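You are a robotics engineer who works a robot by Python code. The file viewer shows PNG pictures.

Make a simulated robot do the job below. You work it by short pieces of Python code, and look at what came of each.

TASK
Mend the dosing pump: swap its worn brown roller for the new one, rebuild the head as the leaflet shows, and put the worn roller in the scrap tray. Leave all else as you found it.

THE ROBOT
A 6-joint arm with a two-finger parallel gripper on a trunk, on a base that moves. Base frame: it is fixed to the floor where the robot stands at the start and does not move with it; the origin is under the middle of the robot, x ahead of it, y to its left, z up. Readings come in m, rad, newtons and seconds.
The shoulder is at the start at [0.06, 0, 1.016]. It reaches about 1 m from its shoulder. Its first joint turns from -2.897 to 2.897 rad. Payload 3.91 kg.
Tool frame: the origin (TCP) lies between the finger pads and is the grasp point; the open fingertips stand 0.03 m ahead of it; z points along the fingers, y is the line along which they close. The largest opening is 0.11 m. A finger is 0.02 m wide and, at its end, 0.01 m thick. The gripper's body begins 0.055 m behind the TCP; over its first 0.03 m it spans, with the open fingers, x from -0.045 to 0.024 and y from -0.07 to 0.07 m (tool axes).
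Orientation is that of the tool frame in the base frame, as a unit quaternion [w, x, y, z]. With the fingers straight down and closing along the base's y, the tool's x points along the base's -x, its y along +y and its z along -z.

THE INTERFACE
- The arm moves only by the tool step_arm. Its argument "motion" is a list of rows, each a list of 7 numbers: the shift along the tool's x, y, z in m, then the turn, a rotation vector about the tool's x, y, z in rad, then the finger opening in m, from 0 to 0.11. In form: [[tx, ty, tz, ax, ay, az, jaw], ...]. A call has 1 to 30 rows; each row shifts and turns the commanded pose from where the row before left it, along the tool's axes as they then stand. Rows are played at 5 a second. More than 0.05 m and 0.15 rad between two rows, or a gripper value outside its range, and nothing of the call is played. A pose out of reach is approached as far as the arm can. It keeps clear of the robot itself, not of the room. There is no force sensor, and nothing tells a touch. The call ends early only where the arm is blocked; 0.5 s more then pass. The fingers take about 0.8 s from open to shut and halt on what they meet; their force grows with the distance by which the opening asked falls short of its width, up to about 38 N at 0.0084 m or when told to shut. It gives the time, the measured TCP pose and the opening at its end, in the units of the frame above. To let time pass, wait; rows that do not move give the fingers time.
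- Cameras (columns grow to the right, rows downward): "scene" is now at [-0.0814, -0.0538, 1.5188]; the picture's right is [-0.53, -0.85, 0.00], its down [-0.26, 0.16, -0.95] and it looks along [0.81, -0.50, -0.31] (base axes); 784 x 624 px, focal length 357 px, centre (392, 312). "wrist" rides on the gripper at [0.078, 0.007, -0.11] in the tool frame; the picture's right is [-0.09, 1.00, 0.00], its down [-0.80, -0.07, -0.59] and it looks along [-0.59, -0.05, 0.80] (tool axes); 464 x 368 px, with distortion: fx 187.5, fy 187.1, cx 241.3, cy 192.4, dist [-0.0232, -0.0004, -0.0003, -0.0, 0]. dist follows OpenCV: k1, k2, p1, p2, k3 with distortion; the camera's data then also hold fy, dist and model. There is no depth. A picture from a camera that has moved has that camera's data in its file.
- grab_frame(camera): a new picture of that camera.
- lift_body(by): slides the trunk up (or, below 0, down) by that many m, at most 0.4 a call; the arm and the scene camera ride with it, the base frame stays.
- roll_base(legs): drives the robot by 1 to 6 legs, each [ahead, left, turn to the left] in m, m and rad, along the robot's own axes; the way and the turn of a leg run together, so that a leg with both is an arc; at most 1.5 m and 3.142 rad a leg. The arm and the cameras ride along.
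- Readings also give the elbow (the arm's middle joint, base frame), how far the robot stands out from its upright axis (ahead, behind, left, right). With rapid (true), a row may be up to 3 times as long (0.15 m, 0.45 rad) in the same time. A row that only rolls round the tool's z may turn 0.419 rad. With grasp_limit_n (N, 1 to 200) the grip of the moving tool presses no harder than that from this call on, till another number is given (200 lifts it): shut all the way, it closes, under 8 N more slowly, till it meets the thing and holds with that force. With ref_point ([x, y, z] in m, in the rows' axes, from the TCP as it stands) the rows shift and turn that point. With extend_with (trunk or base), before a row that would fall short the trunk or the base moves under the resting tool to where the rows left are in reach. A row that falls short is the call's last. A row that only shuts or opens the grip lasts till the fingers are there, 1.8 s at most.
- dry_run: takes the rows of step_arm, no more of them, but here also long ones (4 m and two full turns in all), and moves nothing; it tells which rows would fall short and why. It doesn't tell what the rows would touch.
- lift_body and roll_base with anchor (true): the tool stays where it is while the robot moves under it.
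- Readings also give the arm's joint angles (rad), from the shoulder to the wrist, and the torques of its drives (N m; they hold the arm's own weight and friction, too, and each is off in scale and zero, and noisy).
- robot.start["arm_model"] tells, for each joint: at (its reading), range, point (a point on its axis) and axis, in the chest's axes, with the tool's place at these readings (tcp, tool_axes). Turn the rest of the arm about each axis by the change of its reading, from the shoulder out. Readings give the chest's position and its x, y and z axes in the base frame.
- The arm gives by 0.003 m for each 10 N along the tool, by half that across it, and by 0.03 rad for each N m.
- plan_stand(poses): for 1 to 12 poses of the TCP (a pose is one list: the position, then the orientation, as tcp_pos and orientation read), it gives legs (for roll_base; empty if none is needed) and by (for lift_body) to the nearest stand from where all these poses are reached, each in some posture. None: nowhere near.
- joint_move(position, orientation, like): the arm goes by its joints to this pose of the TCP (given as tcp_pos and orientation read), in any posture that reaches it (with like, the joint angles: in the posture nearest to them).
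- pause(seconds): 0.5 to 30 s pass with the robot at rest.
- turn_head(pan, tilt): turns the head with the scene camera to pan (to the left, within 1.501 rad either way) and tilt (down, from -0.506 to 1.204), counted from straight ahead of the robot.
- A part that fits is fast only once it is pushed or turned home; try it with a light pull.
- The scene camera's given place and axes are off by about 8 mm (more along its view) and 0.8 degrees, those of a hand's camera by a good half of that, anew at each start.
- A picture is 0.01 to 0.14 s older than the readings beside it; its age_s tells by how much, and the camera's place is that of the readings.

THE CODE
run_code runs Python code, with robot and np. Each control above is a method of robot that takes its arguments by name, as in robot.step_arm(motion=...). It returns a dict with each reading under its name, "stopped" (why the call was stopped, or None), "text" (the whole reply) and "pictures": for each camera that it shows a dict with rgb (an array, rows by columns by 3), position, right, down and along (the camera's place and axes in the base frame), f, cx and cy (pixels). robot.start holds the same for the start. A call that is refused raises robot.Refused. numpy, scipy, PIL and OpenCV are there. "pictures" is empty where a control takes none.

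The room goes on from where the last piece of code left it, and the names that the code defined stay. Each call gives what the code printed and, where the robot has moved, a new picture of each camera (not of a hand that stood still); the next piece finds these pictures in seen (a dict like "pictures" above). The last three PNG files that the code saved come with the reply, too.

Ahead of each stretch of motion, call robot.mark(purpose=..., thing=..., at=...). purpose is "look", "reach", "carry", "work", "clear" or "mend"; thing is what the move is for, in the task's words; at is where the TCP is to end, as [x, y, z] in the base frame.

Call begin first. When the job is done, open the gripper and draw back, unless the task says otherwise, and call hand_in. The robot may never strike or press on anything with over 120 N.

Request:
begin()

```text
The code runs in /workdir/runs/start0.
clock: 0.0
tcp_pos: [0.4731, 0.1777, 1.0919]
orientation: [-0.001, -0.001, 1.0, 0.0]
width: 0.1103
joint angles: [-0.552, 0.365, 0.0, 1.456, 0.0, 1.321, 0.55]
joint torques: [-0.48, -9.97, -0.29, -7.14, -1.11, 0.21, 0.06]
elbow: [0.15, 0.0557, 1.4338]
trunk travel left (down, up): [-0.431, 0.109]
robot x, y, heading: [-0.0023, -0.0016, -0.002]
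stands out: [0.522, 0.28, 0.284, 0.28]
chest position: [0.0004, 0.0012, 1.0174]
chest axes: [[1.0, 0.0, -0.0006], [0.0, 1.0, -0.0006], [0.0006, 0.0006, 1.0]]
head pan, tilt: [-0.557, 0.316]
at 0 s; pictures: scene, wrist
```

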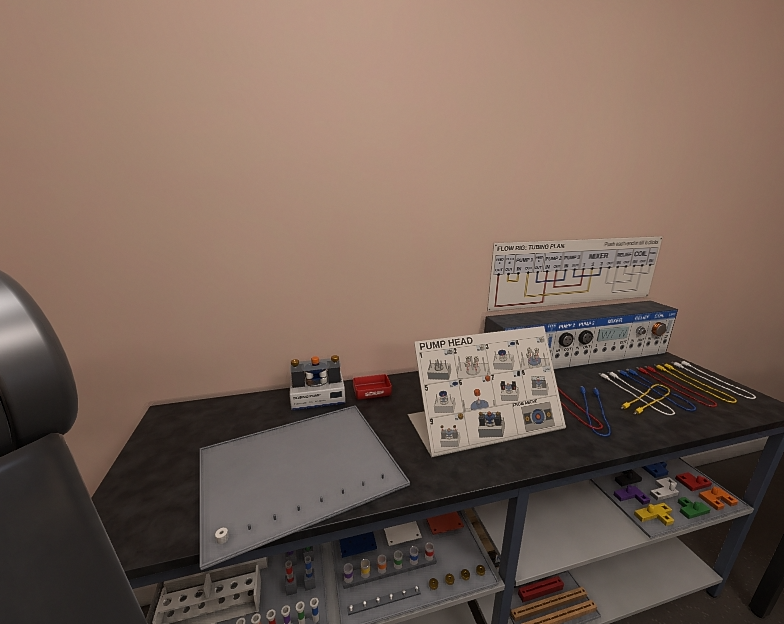

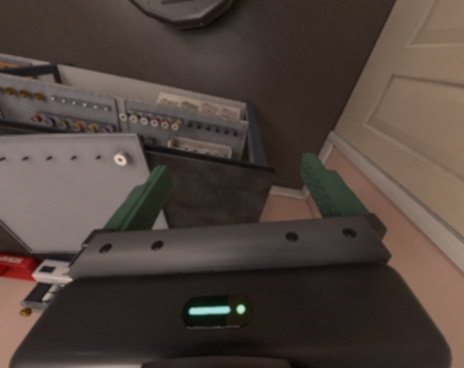

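```python
import numpy as np, cv2
from PIL import Image
print(robot.start.keys())
for k,v in robot.start.items():
    if k!='pictures': print(k, v)
for c,p in robot.start['pictures'].items():
    print(c,{k:v for k,v in p.items() if k!='rgb'})
def crop(p,x0,y0,x1,y1,s,name):
    im=Image.fromarray(p['rgb'] if isinstance(p,dict) else p).crop((x0,y0,x1,y1))
    im=im.resize((int((x1-x0)*s),int((y1-y0)*s)),Image.LANCZOS); im.save(name)
S0=robot.start['pictures']['scene']
crop(S0,400,315,580,465,6,'a.png')
crop(S0,270,340,410,425,7,'b.png')
```

```text
dict_keys(['stopped', 'text', 'clock', 'tcp_pos', 'orientation', 'width', 'joint angles', 'joint torques', 'elbow', 'trunk travel left (down, up)', 'robot x, y, heading', 'stands out', 'chest position', 'chest axes', 'head pan, tilt', 'pictures', 'arm_model'])
stopped None
text clock: 0.0
tcp_pos: [0.4731, 0.1777, 1.0919]
orientation: [-0.001, -0.001, 1.0, 0.0]
width: 0.1103
joint angles: [-0.552, 0.365, 0.0, 1.456, 0.0, 1.321, 0.55]
joint torques: [-0.48, -9.97, -0.29, -7.14, -1.11, 0.21, 0.06]
elbow: [0.15, 0.0557, 1.4338]
trunk travel left (down, up): [-0.431, 0.109]
robot x, y, heading: [-0.0023, -0.0016, -0.002]
stands out: [0.522, 0.28, 0.284, 0.28]
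chest position: [0.0004, 0.0012, 1.0174]
chest axes: [[1.0, 0.0, -0.0006], [0.0, 1.0, -0.0006], [0.0006, 0.0006, 1.0]]
head pan, tilt: [-0.557, 0.316]
clock 0.0
tcp_pos [0.4731, 0.1777, 1.0919]
orientation [-0.001, -0.001, 1.0, 0.0]
width 0.1103
joint angles [-0.552, 0.365, 0.0, 1.456, 0.0, 1.321, 0.55]
joint torques [-0.48, -9.97, -0.29, -7.14, -1.11, 0.21, 0.06]
elbow [0.15, 0.0557, 1.4338]
trunk travel left (down, up) [-0.431, 0.109]
robot x, y, heading [-0.0023, -0.0016, -0.002]
stands out [0.522, 0.28, 0.284, 0.28]
chest position [0.0004, 0.0012, 1.0174]
chest axes [[1.0, 0.0, -0.0006], [0.0, 1.0, -0.0006], [0.0006, 0.0006, 1.0]]
head pan, tilt [-0.557, 0.316]
arm_model {'at': [-0.55135, 0.36495, 0.0, 1.4556, 0.00017, 1.32087, 0.5503], 'range': [[-2.86234, 2.86234], [-1.46608, 2.05949], [0.0, 0.0], [0.03491, 2.6529], [-2.86234, 2.86234], [-2.00713, 2.00713], [-3.00197, 3.00197]], 'point': [[0.0595, -0.0005, -0.1798], [0.0593, -0.0006, 0.0002], [0.0985, 0.0234, 0.1207], [0.15, 0.0551, 0.4198], [0.2346, 0.1071, 0.343], [0.4708, 0.1759, 0.2826], [0.4709, 0.176, 0.2126]], 'axis': [[0.0006, 0.0006, -1.0], [-0.5238, 0.8519, 0.0002], [0.0, 0.0, 0.0], [-0.5238, 0.8519, 0.0002], [0.8256, 0.5077, -0.2463], [-0.5237, 0.8519, 0.0003], [0.0007, 0.0008, -1.0]], 'slides': [False, False, False, False, False, False, False], 'tcp': [0.471, 0.1761, 0.0776], 'tool_axes': [[-1.0, -0.0009, -0.0007], [-0.0009, 1.0, 0.0008], [0.0007, 0.0008, -1.0]]}
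scene {'position': array([-0.0814, -0.0538,  1.5188]), 'right': array([-5.291e-01, -8.486e-01,  8.000e-04]), 'down': array([-0.2645,  0.164 , -0.9503]), 'along': array([ 0.8063, -0.5031, -0.3112]), 'f': 356.8, 'cx': 392.0, 'cy': 312.0, 'age_s': 0.054}
wrist {'position': array([0.3941, 0.1839, 1.202 ]), 'right': array([ 0.0876,  0.9961, -0.0014]), 'down': array([ 0.8013, -0.0697,  0.5941]), 'along': array([ 0.5918, -0.0533, -0.8043]), 'f': 187.5, 'cx': 241.3, 'cy': 192.4, 'fy': 187.1, 'dist': array([-0.0232, -0.0004, -0.0003, -0.    ,  0.    ]), 'model': 'radial', 'age_s': 0.04}
at 0 s; pictures: a.png, b.png
```

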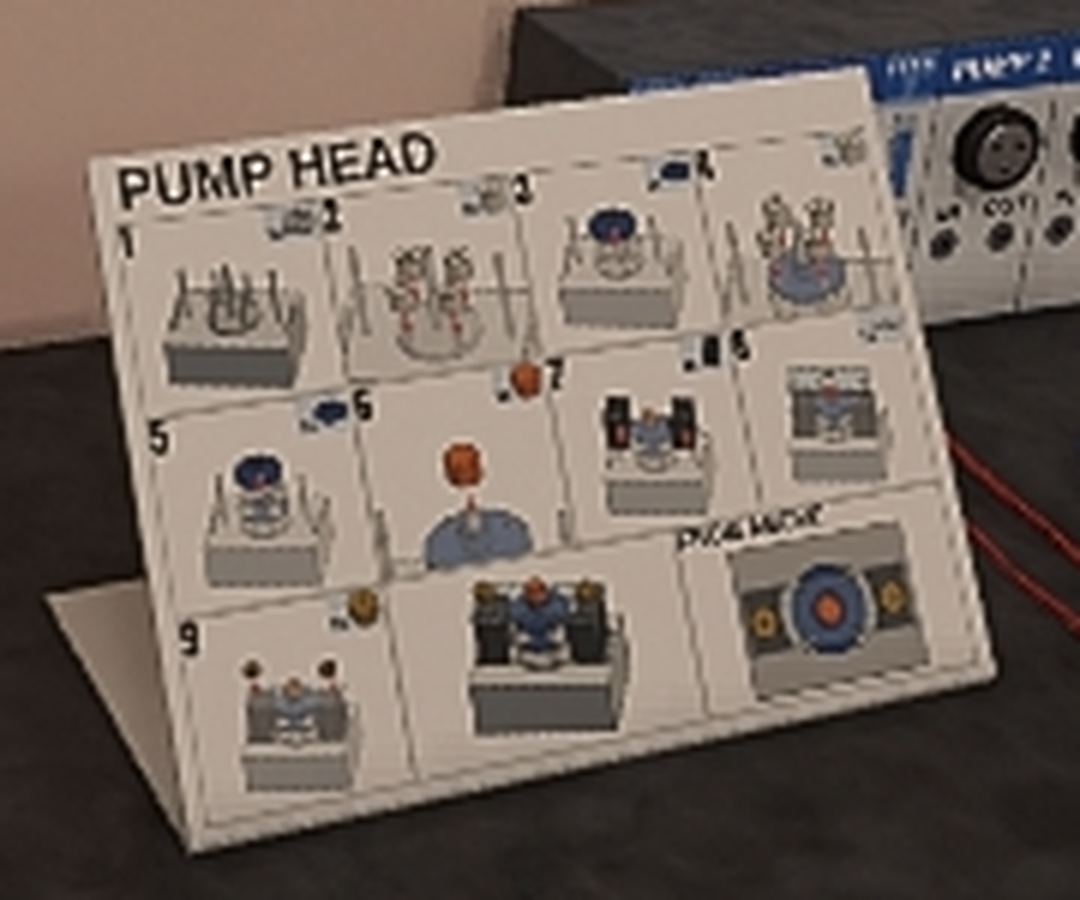

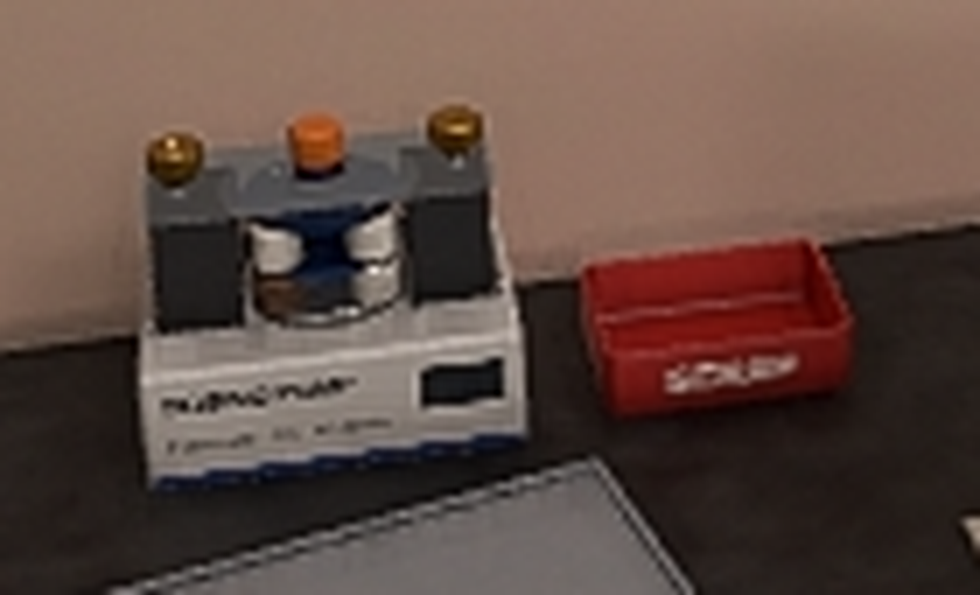

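```python
from scipy.spatial.transform import Rotation as Rot
def ray(p,u,v):
    fy=p.get('fy',p['f'])
    if 'dist' in p:
        K=np.array([[p['f'],0,p['cx']],[0,fy,p['cy']],[0,0,1.]])
        x,y=cv2.undistortPoints(np.array([[[u,v]]],float),K,np.array(p['dist'],float))[0,0]
    else: x,y=(u-p['cx'])/p['f'],(v-p['cy'])/fy
    d=x*np.array(p['right'])+y*np.array(p['down'])+np.array(p['along'])
    return np.array(p['position']),d/np.linalg.norm(d)
def onz(p,u,v,z):
    o,d=ray(p,u,v); return o+d*(z-o[2])/d[2]
def proj(p,X):
    X=np.atleast_2d(X)-np.array(p['position'])
    z=X@np.array(p['along']); x=X@np.array(p['right'])/z; y=X@np.array(p['down'])/z
    if 'dist' in p:
        k1,k2,p1,p2,k3=p['dist']; r=x*x+y*y; s=1+k1*r+k2*r*r+k3*r**3
        x,y=x*s+2*p1*x*y+p2*(r+2*x*x), y*s+p1*(r+2*y*y)+2*p2*x*y
    return np.squeeze(np.stack([p['f']*x+p['cx'],p.get('fy',p['f'])*y+p['cy']],1))
def tri(obs):
    A=np.zeros((3,3));b=np.zeros(3)
    for p,u,v in obs:
        o,d=ray(p,u,v);M=np.eye(3)-np.outer(d,d);A+=M;b+=M@o
    X=np.linalg.solve(A,b)
    return X,[np.round(proj(p,X)-[u,v],1) for p,u,v in obs]
np.set_printoptions(precision=4,suppress=True,linewidth=160)
W0=robot.start['pictures']['wrist']
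print(tri([(S0,222,533),(W0,121,159)]))
print(tri([(S0,201,568),(W0,137,134)]))
print(tri([(S0,150,405),(W0,257,222)]))
print(tri([(S0,295,362),(W0,25,312)]))
crop(W0,0,60,300,330,4,'a.png')
crop(S0,180,390,430,590,4.5,'b.png')
```

```text
(array([ 0.5287, -0.0495,  0.8986]), [array([-0.8,  3. ]), array([-1.3,  2.5])])
(array([ 0.4895, -0.0082,  0.8846]), [array([-0.9,  2.1]), array([-1. ,  1.6])])
(array([0.3604, 0.0885, 1.2684]), [array([-107.1,   49.2]), array([239.8, -79.3])])
(array([ 0.7807, -0.294 ,  1.0737]), [array([2.5, 8.1]), array([-3.8, 12.9])])
at 0 s; pictures: a.png, b.png
```

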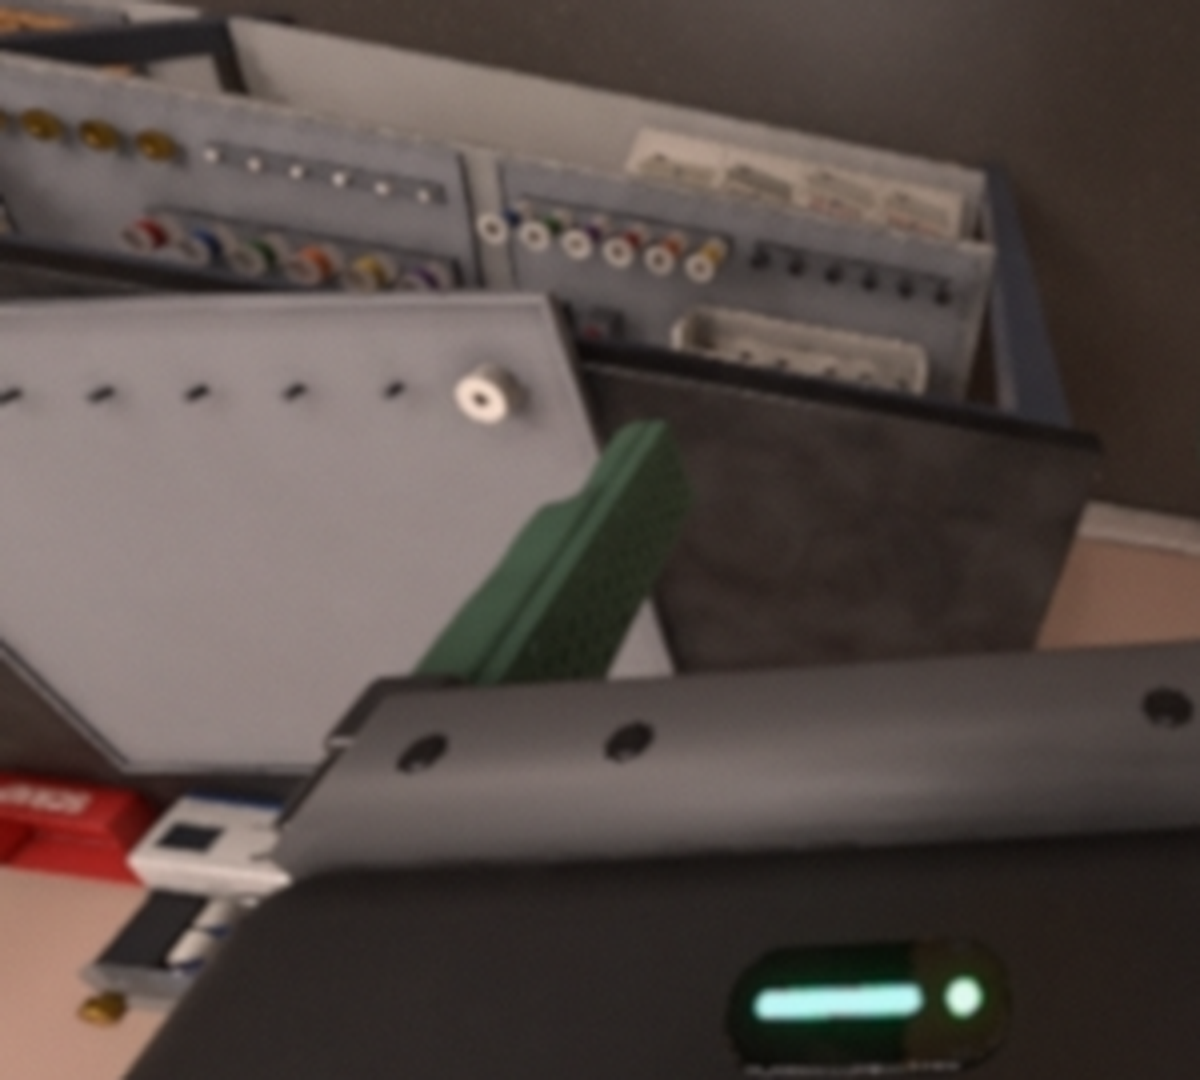

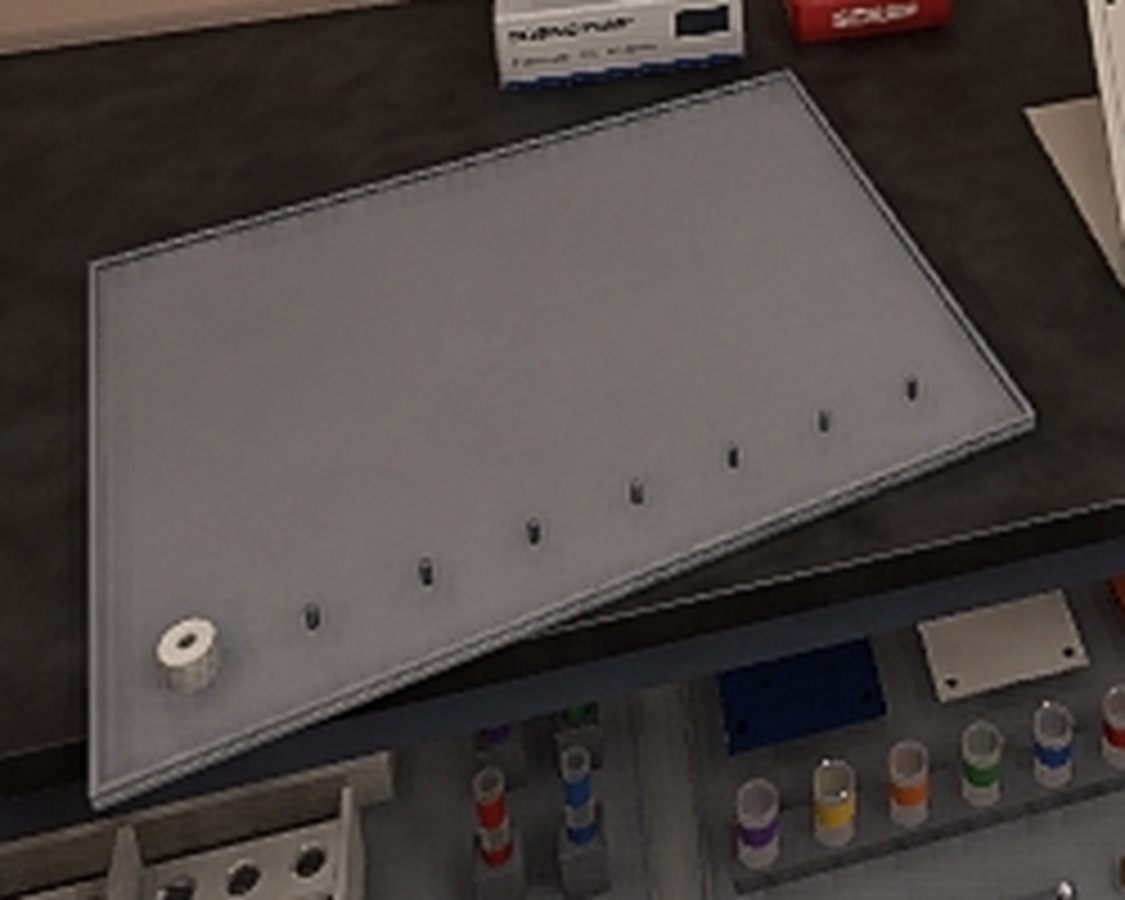

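```python
z=0.875
for n,(u,v) in dict(matFL=(201,568),matFR=(409,483),matBR=(355,406),matBL=(200,449),pumpFL=(292,410),pumpFR=(345,403),trayFL=(358,399),trayFR=(391,395),leafL=(432,457),leafR=(566,428),leafB=(408,414),benchBL=(150,405),benchF1=(140,567),benchF2=(520,484),benchF3=(783,424),peg1=(249,529),peg7=(382,478)).items():
    print(n,onz(S0,u,v,z))
print(robot.grab_frame(camera='scene').keys())
```

```text
matFL [ 0.5017 -0.0092  0.875 ]
matFR [ 0.4681 -0.4443  0.875 ]
matBR [ 0.8259 -0.4801  0.875 ]
matBL [ 0.8602 -0.0381  0.875 ]
pumpFL [ 0.9105 -0.3015  0.875 ]
pumpFR [ 0.8587 -0.4602  0.875 ]
trayFL [ 0.8579 -0.507   0.875 ]
trayFR [ 0.8212 -0.6133  0.875 ]
leafL [ 0.509  -0.5446  0.875 ]
leafR [ 0.3988 -0.9509  0.875 ]
leafB [ 0.6995 -0.5998  0.875 ]
benchBL [1.1801 0.0788 0.875 ]
benchF1 [0.5624 0.0849 0.875 ]
benchF2 [ 0.328  -0.6637  0.875 ]
benchF3 [ 0.0703 -1.5152  0.875 ]
peg1 [ 0.5392 -0.0996  0.875 ]
peg7 [ 0.5152 -0.3982  0.875 ]
dict_keys(['stopped', 'text', 'taken', 'pictures'])
at 0 s; pictures: none, as the robot has not moved
```

```python
crop(S0,440,420,784,624,3.5,'a.png')
crop(W0,40,0,320,200,4,'b.png')
sp=[(249.3,527.1),(274.7,517.3),(298.4,508.2),(321.6,499.3),(342.9,491.6)]
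wp=[(98.75,157.25),(73.7,157.8),(49.2,158.2),(25.5,158.5),(2.5,159)]
for a,b in zip(sp,wp): print(tri([(S0,*a),(W0,*b)]))
for z in (0.85,0.875,0.9):
    print(z,[onz(W0,*b,z) for b in wp[::4]],[onz(S0,*b,z) for b in sp[::4]])
    print(onz(W0,145,147,z),onz(W0,275,170,z))
qd=[0,0,1,0]
for P in ([0.96,-0.41,0.97],):
    print(robot.plan_stand(poses=[P+qd,[0.54,-0.05,0.9]+qd,[0.87,-0.57,0.95]+qd,[0.515,-0.398,0.9]+qd])['text'])
```

```text
(array([ 0.5255, -0.0979,  0.8878]), [array([-0.5,  2.6]), array([-1.1,  2.2])])
(array([ 0.522 , -0.147 ,  0.8876]), [array([-0.4,  2.4]), array([-1.1,  2.1])])
(array([ 0.518 , -0.1955,  0.8879]), [array([-0.2,  2.3]), array([-1.1,  2.1])])
(array([ 0.5147, -0.2458,  0.8867]), [array([-0.1,  2.4]), array([-1.2,  2.3])])
(array([ 0.5107, -0.2946,  0.8862]), [array([0. , 2.1]), array([-1.,  2.])])
0.85 [array([ 0.5368, -0.1267,  0.85  ]), array([ 0.5199, -0.3428,  0.85  ])] [array([ 0.5678, -0.1028,  0.85  ]), array([ 0.5504, -0.3111,  0.85  ])]
[ 0.5242 -0.0208  0.85  ] [0.5997 0.2379 0.85  ]
0.875 [array([ 0.5267, -0.1046,  0.875 ]), array([ 0.5109, -0.3054,  0.875 ])] [array([ 0.5435, -0.101 ,  0.875 ]), array([ 0.5268, -0.3015,  0.875 ])]
[ 0.515  -0.0063  0.875 ] [0.5851 0.234  0.875 ]
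0.9 [array([ 0.5166, -0.0826,  0.9   ]), array([ 0.502, -0.268,  0.9  ])] [array([ 0.5192, -0.0992,  0.9   ]), array([ 0.5032, -0.2918,  0.9   ])]
[0.5057 0.0083 0.9   ] [0.5705 0.2302 0.9   ]
legs: None
by: None
at 0 s; pictures: scene, wrist, a.png, b.png
```

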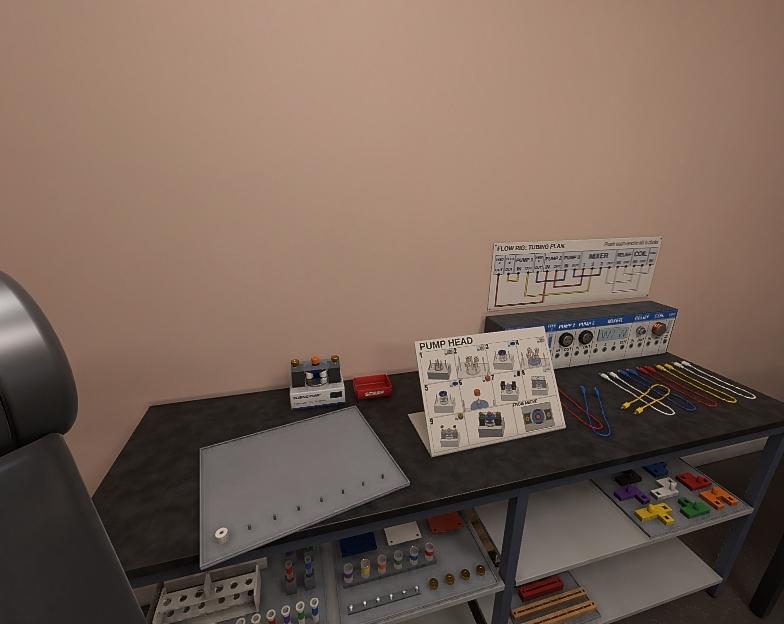

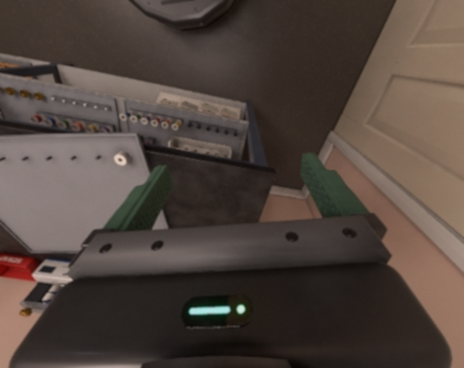

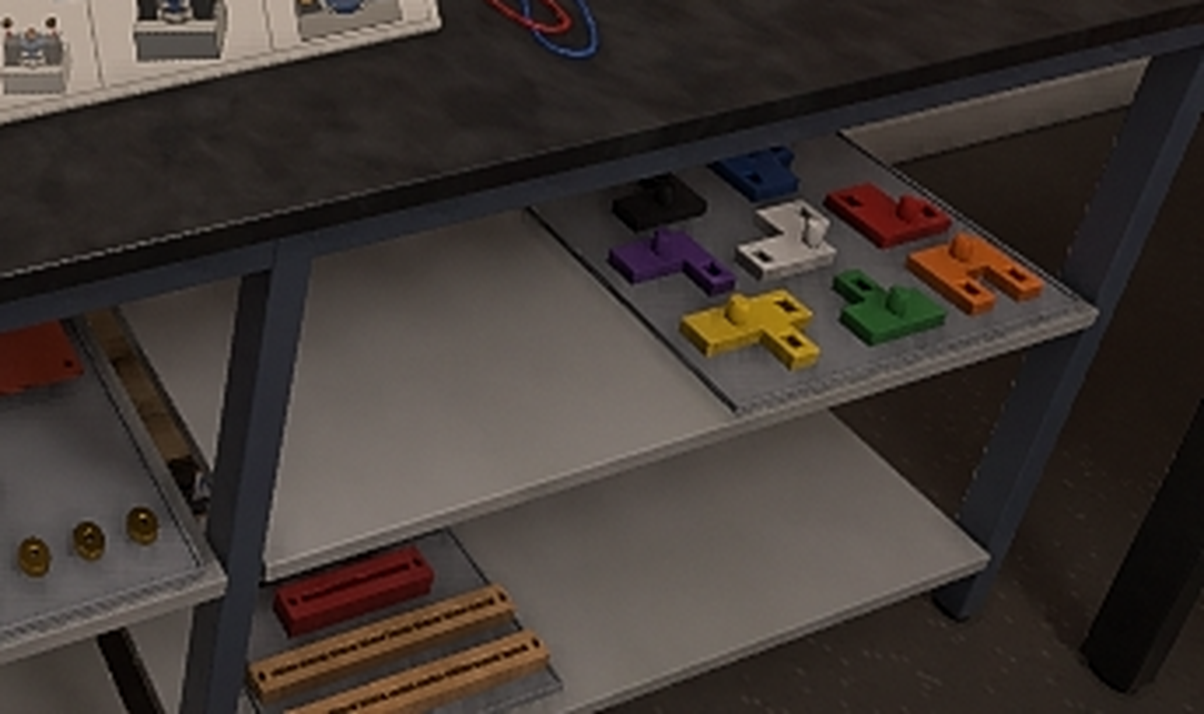

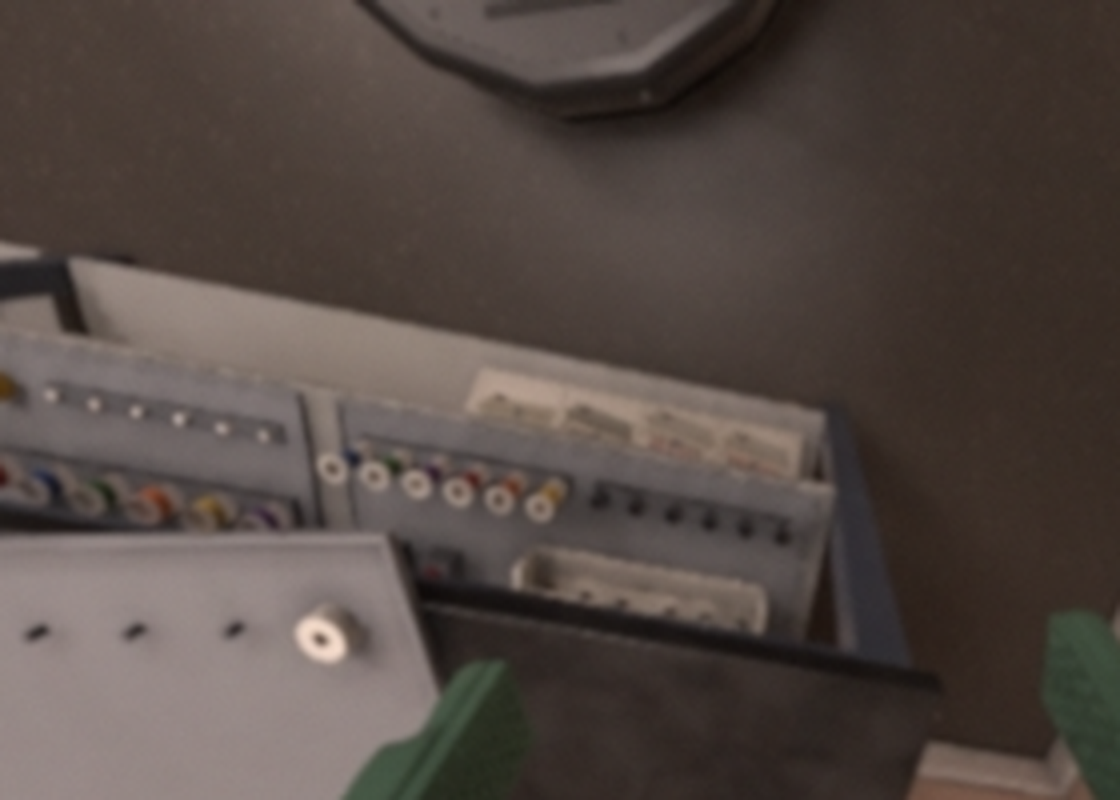

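```python
AM=robot.start['arm_model']
def fk(q):
    T=np.eye(4)
    for i in range(7):
        a=np.array(AM['axis'][i]); 
        if np.linalg.norm(a)<.5: continue
        p=np.array(AM['point'][i]); R=Rot.from_rotvec(a/np.linalg.norm(a)*(q[i]-AM['at'][i])).as_matrix()
        Ti=np.eye(4);Ti[:3,:3]=R;Ti[:3,3]=p-R@p; T=T@Ti
    E=np.eye(4);E[:3,:3]=np.array(AM['tool_axes']).T;E[:3,3]=AM['tcp']
    return T@E
from scipy.optimize import least_squares
rng=np.array(AM['range']); idx=[0,1,3,4,5,6]
def ik(pc,Rc,q0=None):
    q0=np.array(AM['at'] if q0 is None else q0,float)
    def f(x):
        q=q0.copy();q[idx]=x;T=fk(q)
        return np.r_[T[:3,3]-pc,0.3*Rot.from_matrix(T[:3,:3]@Rc.T).as_rotvec()]
    r=least_squares(f,q0[idx],bounds=(rng[idx,0],rng[idx,1]));q=q0.copy();q[idx]=r.x
    return q,np.linalg.norm(r.fun)
RD=np.diag([-1.,1,-1])
for x in (0.4,0.7,0.78,0.8,0.82,0.84,0.86):
    for zc in (-0.15,-0.08):
        print(x,zc,*ik(np.array([x,0,zc]),RD))
for P in ([0.96,-0.41,0.97],[0.92,-0.39,0.97],[0.88,-0.38,0.97],[0.85,-0.37,0.97],[0.87,-0.57,0.95]):
    print(P,robot.plan_stand(poses=[P+qd])['text'])
```

```text
0.4 -0.15 [-0.1942  0.5725  0.      2.0254 -0.0008  0.5444  0.1948] 6.907756719414345e-09
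0.4 -0.08 [-0.1943  0.3916  0.      1.9739 -0.0006  0.7768  0.1946] 3.481795443089647e-11
0.7 -0.15 [-0.1028  1.0254  0.      1.0281 -0.0005  1.0888  0.103 ] 6.493068948696078e-10
0.7 -0.08 [-0.1029  0.936   0.      0.9861 -0.0005  1.2202  0.103 ] 8.917738170568698e-11
0.78 -0.15 [-0.0914  1.2084  0.      0.6341 -0.0005  1.2997  0.0914] 8.636271909822006e-09
0.78 -0.08 [-0.0914  1.136   0.      0.5814 -0.0005  1.4248  0.0914] 4.391977369236195e-09
0.8 -0.15 [-0.0889  1.2672  0.      0.5075 -0.0005  1.3675  0.0889] 2.5576079428403543e-11
0.8 -0.08 [-0.089   1.2007  0.      0.4477 -0.0005  1.4939  0.0889] 5.851597676816628e-11
0.82 -0.15 [-0.0866  1.3372  0.      0.3567 -0.0005  1.4484  0.0865] 2.64652795409017e-12
0.82 -0.08 [-0.0866  1.2795  0.      0.2831 -0.0005  1.5797  0.0865] 2.964051141558849e-10
0.84 -0.15 [-0.0843  1.4302  0.      0.1557 -0.0005  1.5564  0.0842] 1.0941763789999509e-07
0.84 -0.08 [-0.0844  1.3943  0.      0.0395 -0.0005  1.7085  0.0842] 1.196269531163908e-08
0.86 -0.15 [-0.0835  1.4867  0.      0.0349 -0.0021  1.6025  0.0833] 0.009663670347021133
0.86 -0.08 [-0.0844  1.3994  0.      0.0349 -0.0032  1.6778  0.0838] 0.016143456488191186
[0.96, -0.41, 0.97] legs: None
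by: None
[0.92, -0.39, 0.97] legs: [[0.15, -0.225, 0.0]]
by: 0.1
[0.88, -0.38, 0.97] legs: [[0.15, -0.225, 0.0]]
by: 0.1
[0.85, -0.37, 0.97] legs: [[0.15, -0.225, 0.0]]
by: 0.1
[0.87, -0.57, 0.95] legs: [[0.15, -0.225, 0.0]]
by: 0.1
at 0 s; pictures: scene, wrist
```

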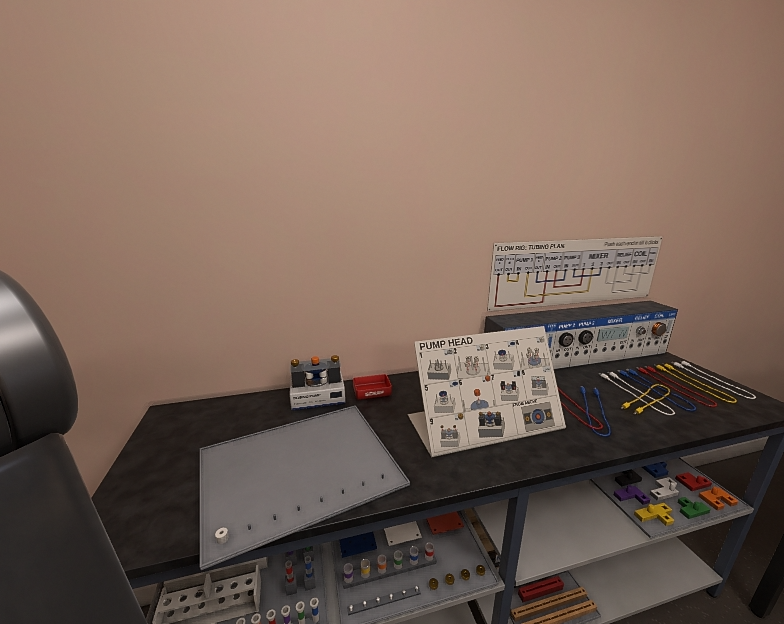

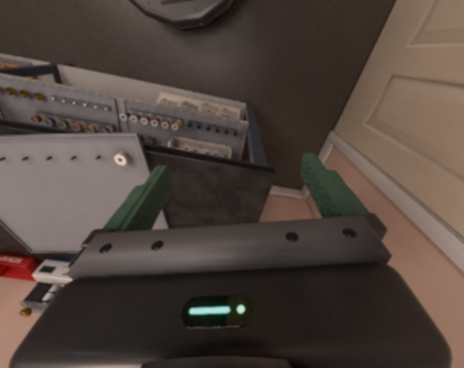

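```python
def plane(p,a,b):
    o,d1=ray(p,*a);_,d2=ray(p,*b);n=np.cross(d1,d2);n/=np.linalg.norm(n);return n,n@o
for nm,s,w in (('upper',((515.7,585.1),(753.4,509.4)),((40,83),(248.3,121.5))),('lower',((611.4,620),(722.9,578.9)),((58,65),(245.5,102.5))),('top',((300,530),(700,441)),((147.5,150.8),(275,172.5)))):
    n1,c1=plane(S0,*s);n2,c2=plane(W0,*w)
    for y in (0.1,-0.25,-0.6):
        print(nm,np.linalg.solve(np.array([n1,n2,[0,1,0]]),[c1,c2,y]))
print(onz(W0,147.5,150.8,.877),onz(W0,275,172.5,.877))
print(onz(S0,440,505.5,.877),onz(S0,783,422,.877),onz(S0,300,530,.877))
for z in (.15,.2,.25,.5,.55): print(z,onz(W0,58,65,z),onz(W0,245.5,102.5,z),onz(W0,40,83,z),onz(W0,248.3,121.5,z))
```

```text
upper [0.5633 0.1    0.5108]
upper [ 0.4677 -0.25    0.4988]
upper [ 0.372  -0.6     0.4869]
lower [0.5537 0.1    0.2281]
lower [ 0.4548 -0.25    0.216 ]
lower [ 0.3558 -0.6     0.2039]
top [0.5268 0.1    0.9211]
top [ 0.4373 -0.25    0.9024]
top [ 0.3477 -0.6     0.8837]
[ 0.5219 -0.0033  0.877 ] [0.5897 0.2338 0.877 ]
[ 0.3781 -0.4641  0.877 ] [ 0.0728 -1.5245  0.877 ] [ 0.4806 -0.1862  0.877 ]
0.15 [ 0.3402 -0.689   0.15  ] [0.5935 0.1866 0.15  ] [ 0.4007 -0.8312  0.15  ] [0.6908 0.1946 0.15  ]
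0.2 [ 0.3428 -0.6476  0.2   ] [0.584  0.1865 0.2   ] [ 0.4004 -0.783   0.2   ] [0.6767 0.1941 0.2   ]
0.25 [ 0.3453 -0.6061  0.25  ] [0.5745 0.1863 0.25  ] [ 0.4001 -0.7347  0.25  ] [0.6626 0.1936 0.25  ]
0.5 [ 0.3581 -0.3986  0.5   ] [0.5271 0.1857 0.5   ] [ 0.3985 -0.4935  0.5   ] [0.5921 0.1911 0.5   ]
0.55 [ 0.3607 -0.3571  0.55  ] [0.5177 0.1856 0.55  ] [ 0.3982 -0.4452  0.55  ] [0.578  0.1905 0.55  ]
at 0 s; pictures: none, as the robot has not moved
```

```python
LOG=[]
def show(r):
    print({k:r[k] for k in ('stopped','clock','tcp_pos','orientation','width','joint angles','joint torques','robot x, y, heading','chest position') if k in r})
robot.mark(purpose='reach',thing='dosing pump',at=[0.625,-0.012,1.092])
r=robot.roll_base(legs=[[0.152,-0.19,0.0]]); print(r['text'])
S1=robot.grab_frame(camera='scene')['pictures']['scene'];W1=robot.grab_frame(camera='wrist')['pictures']['wrist']
crop(S1,380,350,640,580,5,'a.png')
```

```text
clock: 2.1
tcp_pos: [0.6233, -0.0146, 1.0928]
orientation: [-0.002, 0.0, 1.0, -0.001]
width: 0.1103
joint angles: [-0.552, 0.365, 0.0, 1.456, 0.0, 1.323, 0.55]
joint torques: [-0.36, -9.94, -0.42, -6.19, -1.08, 0.2, 0.05]
elbow: [0.301, -0.1366, 1.4351]
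trunk travel left (down, up): [-0.431, 0.109]
robot x, y, heading: [0.1524, -0.1932, -0.004]
stands out: [0.522, 0.28, 0.284, 0.28]
chest position: [0.1536, -0.1907, 1.0154]
chest axes: [[1.0, -0.0017, -0.0007], [0.0017, 1.0, -0.0005], [0.0007, 0.0005, 1.0]]
head pan, tilt: [-0.557, 0.316]
at 2 s; pictures: scene, wrist, a.png
```

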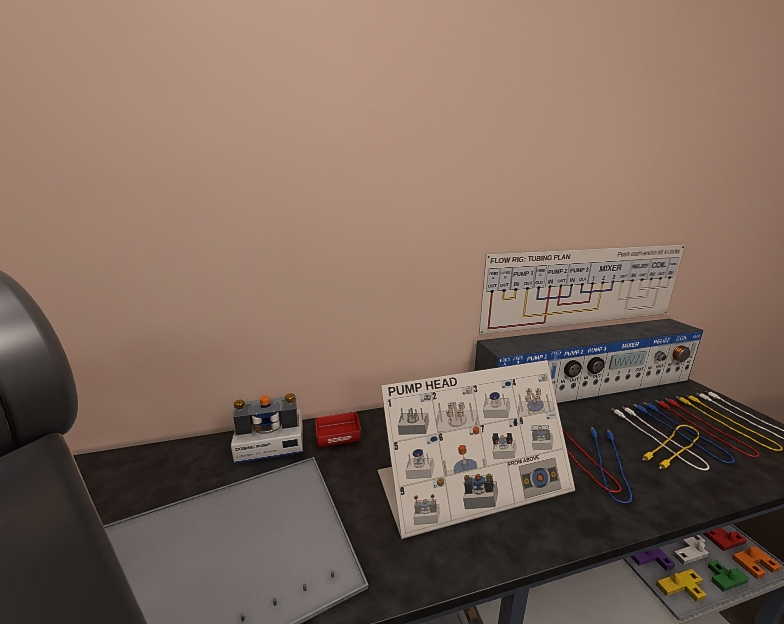

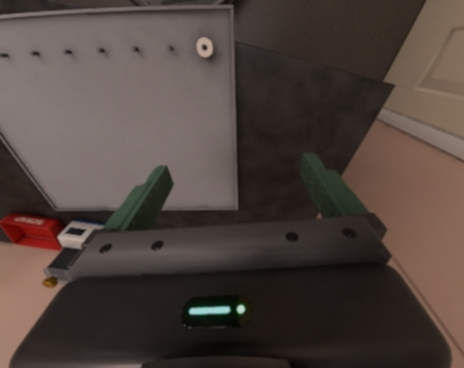

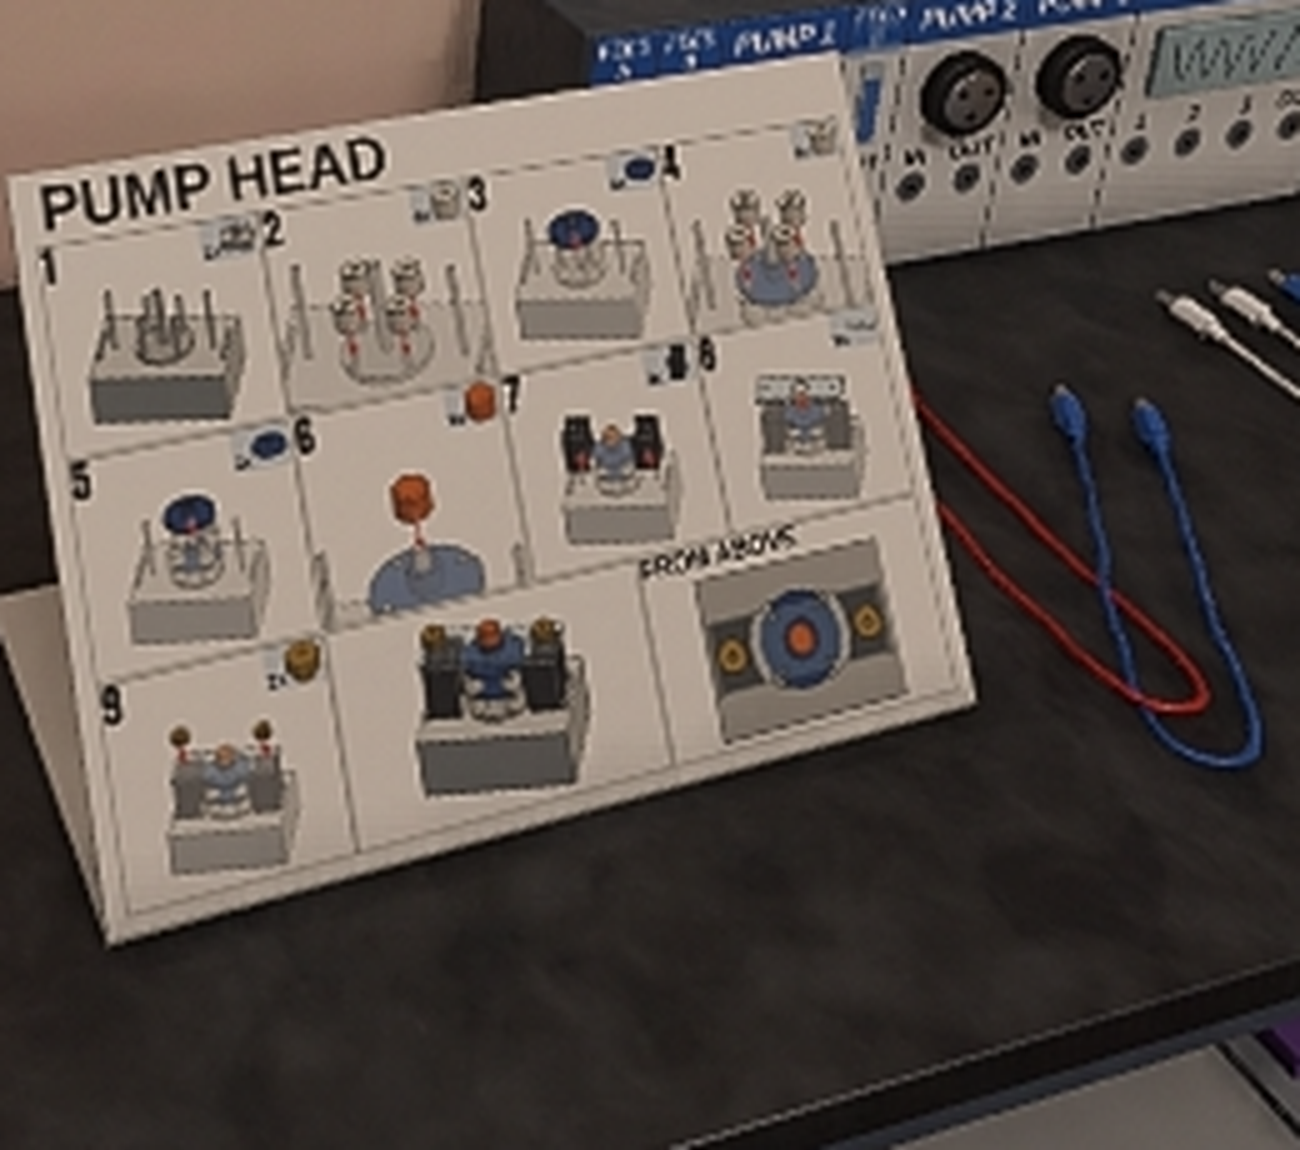

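```python
def avg(cam,n=6):
    ps=[robot.grab_frame(camera=cam)['pictures'][cam] for _ in range(n)]
    p=dict(ps[-1]);p['rgb']=np.mean([q['rgb'].astype(float) for q in ps],0).round().astype(np.uint8);return p
S1=avg('scene',10);W1=avg('wrist',4)
src=np.float32([[381.5,385],[547.5,360],[575,490],[402,538.5]])
H=cv2.getPerspectiveTransform(src,np.float32([[0,0],[1500,0],[1500,1100],[0,1100]]))
im=cv2.warpPerspective(S1['rgb'],H,(1500,1100),flags=cv2.INTER_LANCZOS4)
Image.fromarray(np.clip(im*1.3,0,255).astype(np.uint8)).save('a.png')
crop(np.clip(S1['rgb']*1.4,0,255).astype(np.uint8),220,380,370,470,9,'b.png')
```

```text
at 2 s; pictures: a.png, b.png
```

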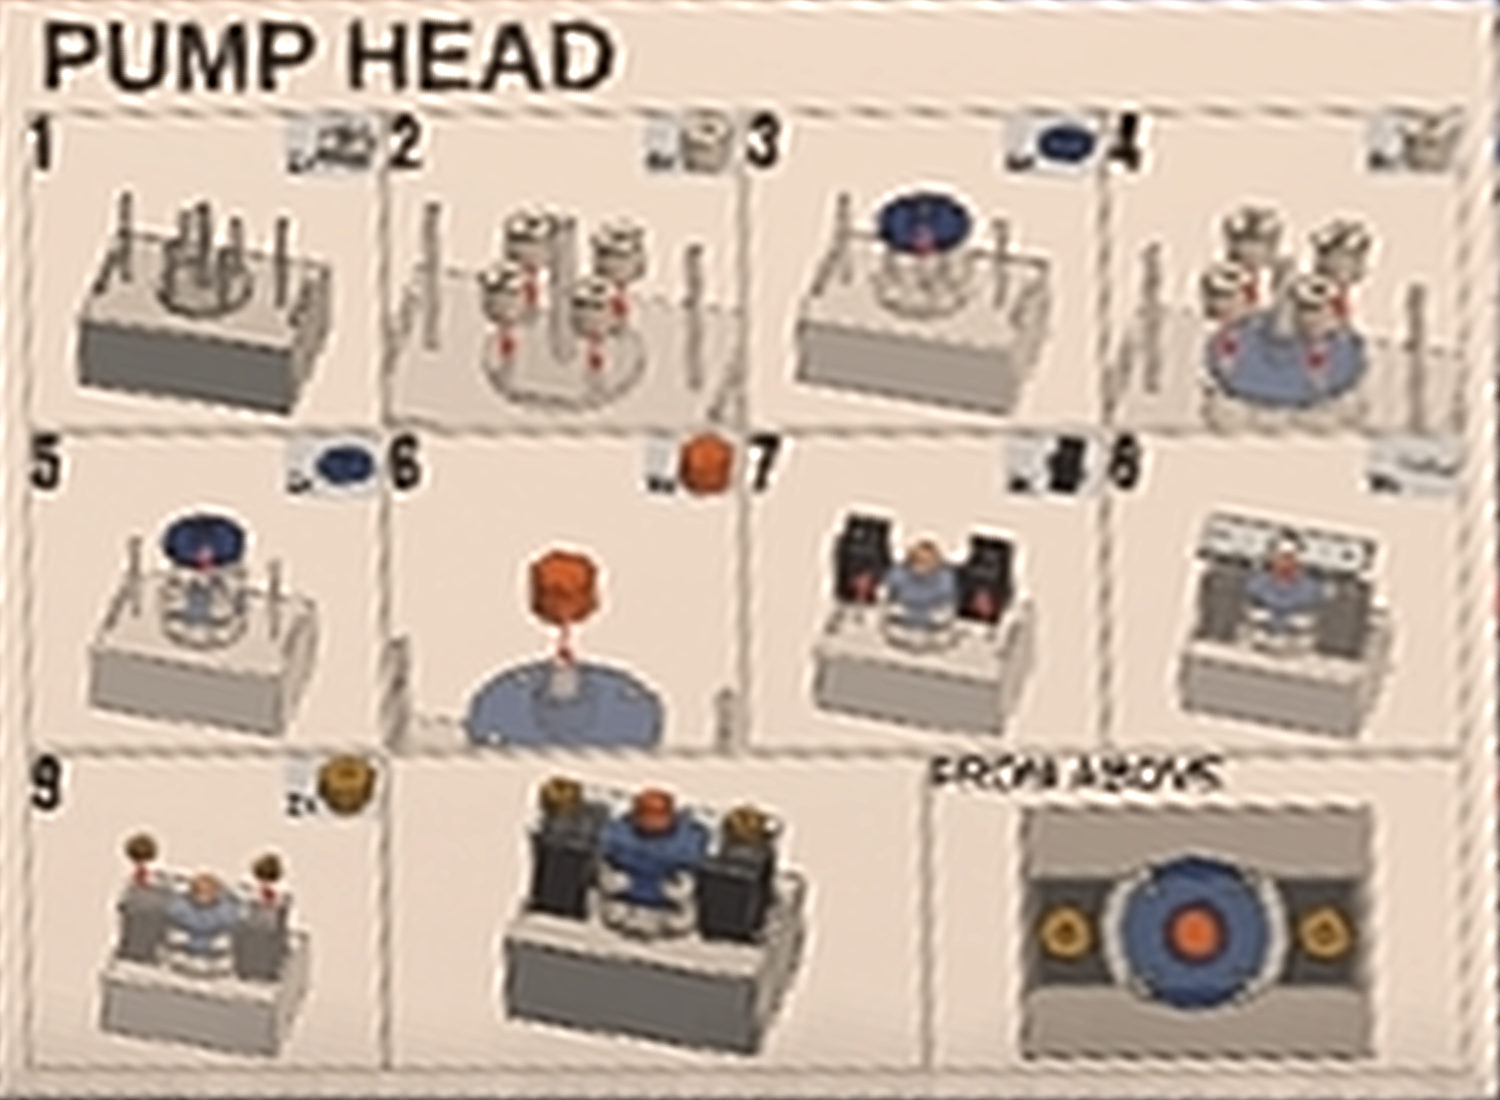

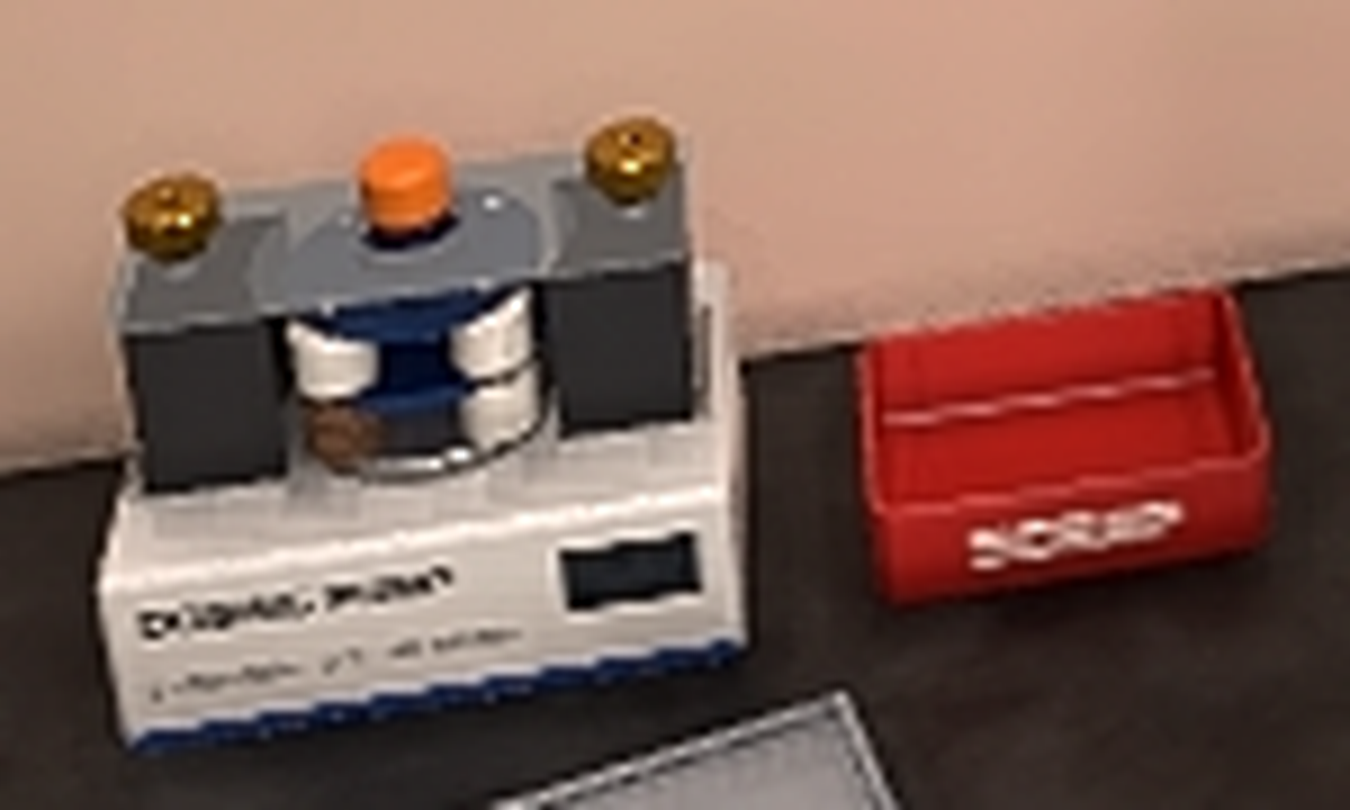

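```python
def c0(x,y): return (270+x/7-.5,340+y/7-.5)
def c1(x,y): return (220+x/9-.5,380+y/9-.5)
print('nutL',tri([(S0,*c0(175,152)),(S1,*c1(172,205))]))
print('nutR',tri([(S0,*c0(455,124)),(S1,*c1(631,148))]))
print('nutR4',tri([(S0,*c0(455,128)),(S1,*c1(631,155)),(W0,25.5,312),(W1,49.5,282)]))
print('cap',tri([(S0,*c0(316,130)),(S1,*c1(405,160))]))
print('pumpFL',tri([(S0,*c0(153,492)),(S1,*c1(130,752))]))
print('pumpFR',tri([(S0,*c0(528,443)),(S1,*c1(745,662))]))
print('matBR',tri([(S0,355.3,405.2),(S1,*c1(840,695))]))
print('matBR w',tri([(W0,30.5,252),(W1,56,210)]))
print('roller',tri([(W0,120,159.5),(W1,204,47)]))
crop(W1,0,0,260,300,4,'a.png')
```

```text
nutL (array([ 0.9437, -0.3333,  1.0213]), [array([0.3, 0.3]), array([-0.4, -0.5])])
nutR (array([ 0.9039, -0.4514,  1.0218]), [array([0.3, 0.3]), array([-0.3, -0.4])])
nutR4 (array([ 0.8973, -0.4512,  1.0128]), [array([1.2, 3. ]), array([0.6, 3. ]), array([-1.4,  3.7]), array([-0.7,  4.9])])
cap (array([ 0.9297, -0.3941,  1.0229]), [array([0.2, 0.2]), array([-0.3, -0.3])])
pumpFL (array([ 0.8986, -0.2973,  0.8829]), [array([0.3, 0.2]), array([-0.3, -0.4])])
pumpFR (array([ 0.8363, -0.4516,  0.8895]), [array([0.4, 0.3]), array([-0.5, -0.5])])
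matBR (array([ 0.7955, -0.467 ,  0.899 ]), [array([ 0., -0.]), array([-0., -0.])])
matBR w (array([ 0.7943, -0.4712,  0.8806]), [array([0.3, 0.1]), array([-0.3, -0.1])])
roller (array([ 0.5309, -0.0587,  0.884 ]), [array([-0.3, -0.1]), array([0.3, 0.3])])
at 2 s; pictures: a.png
```

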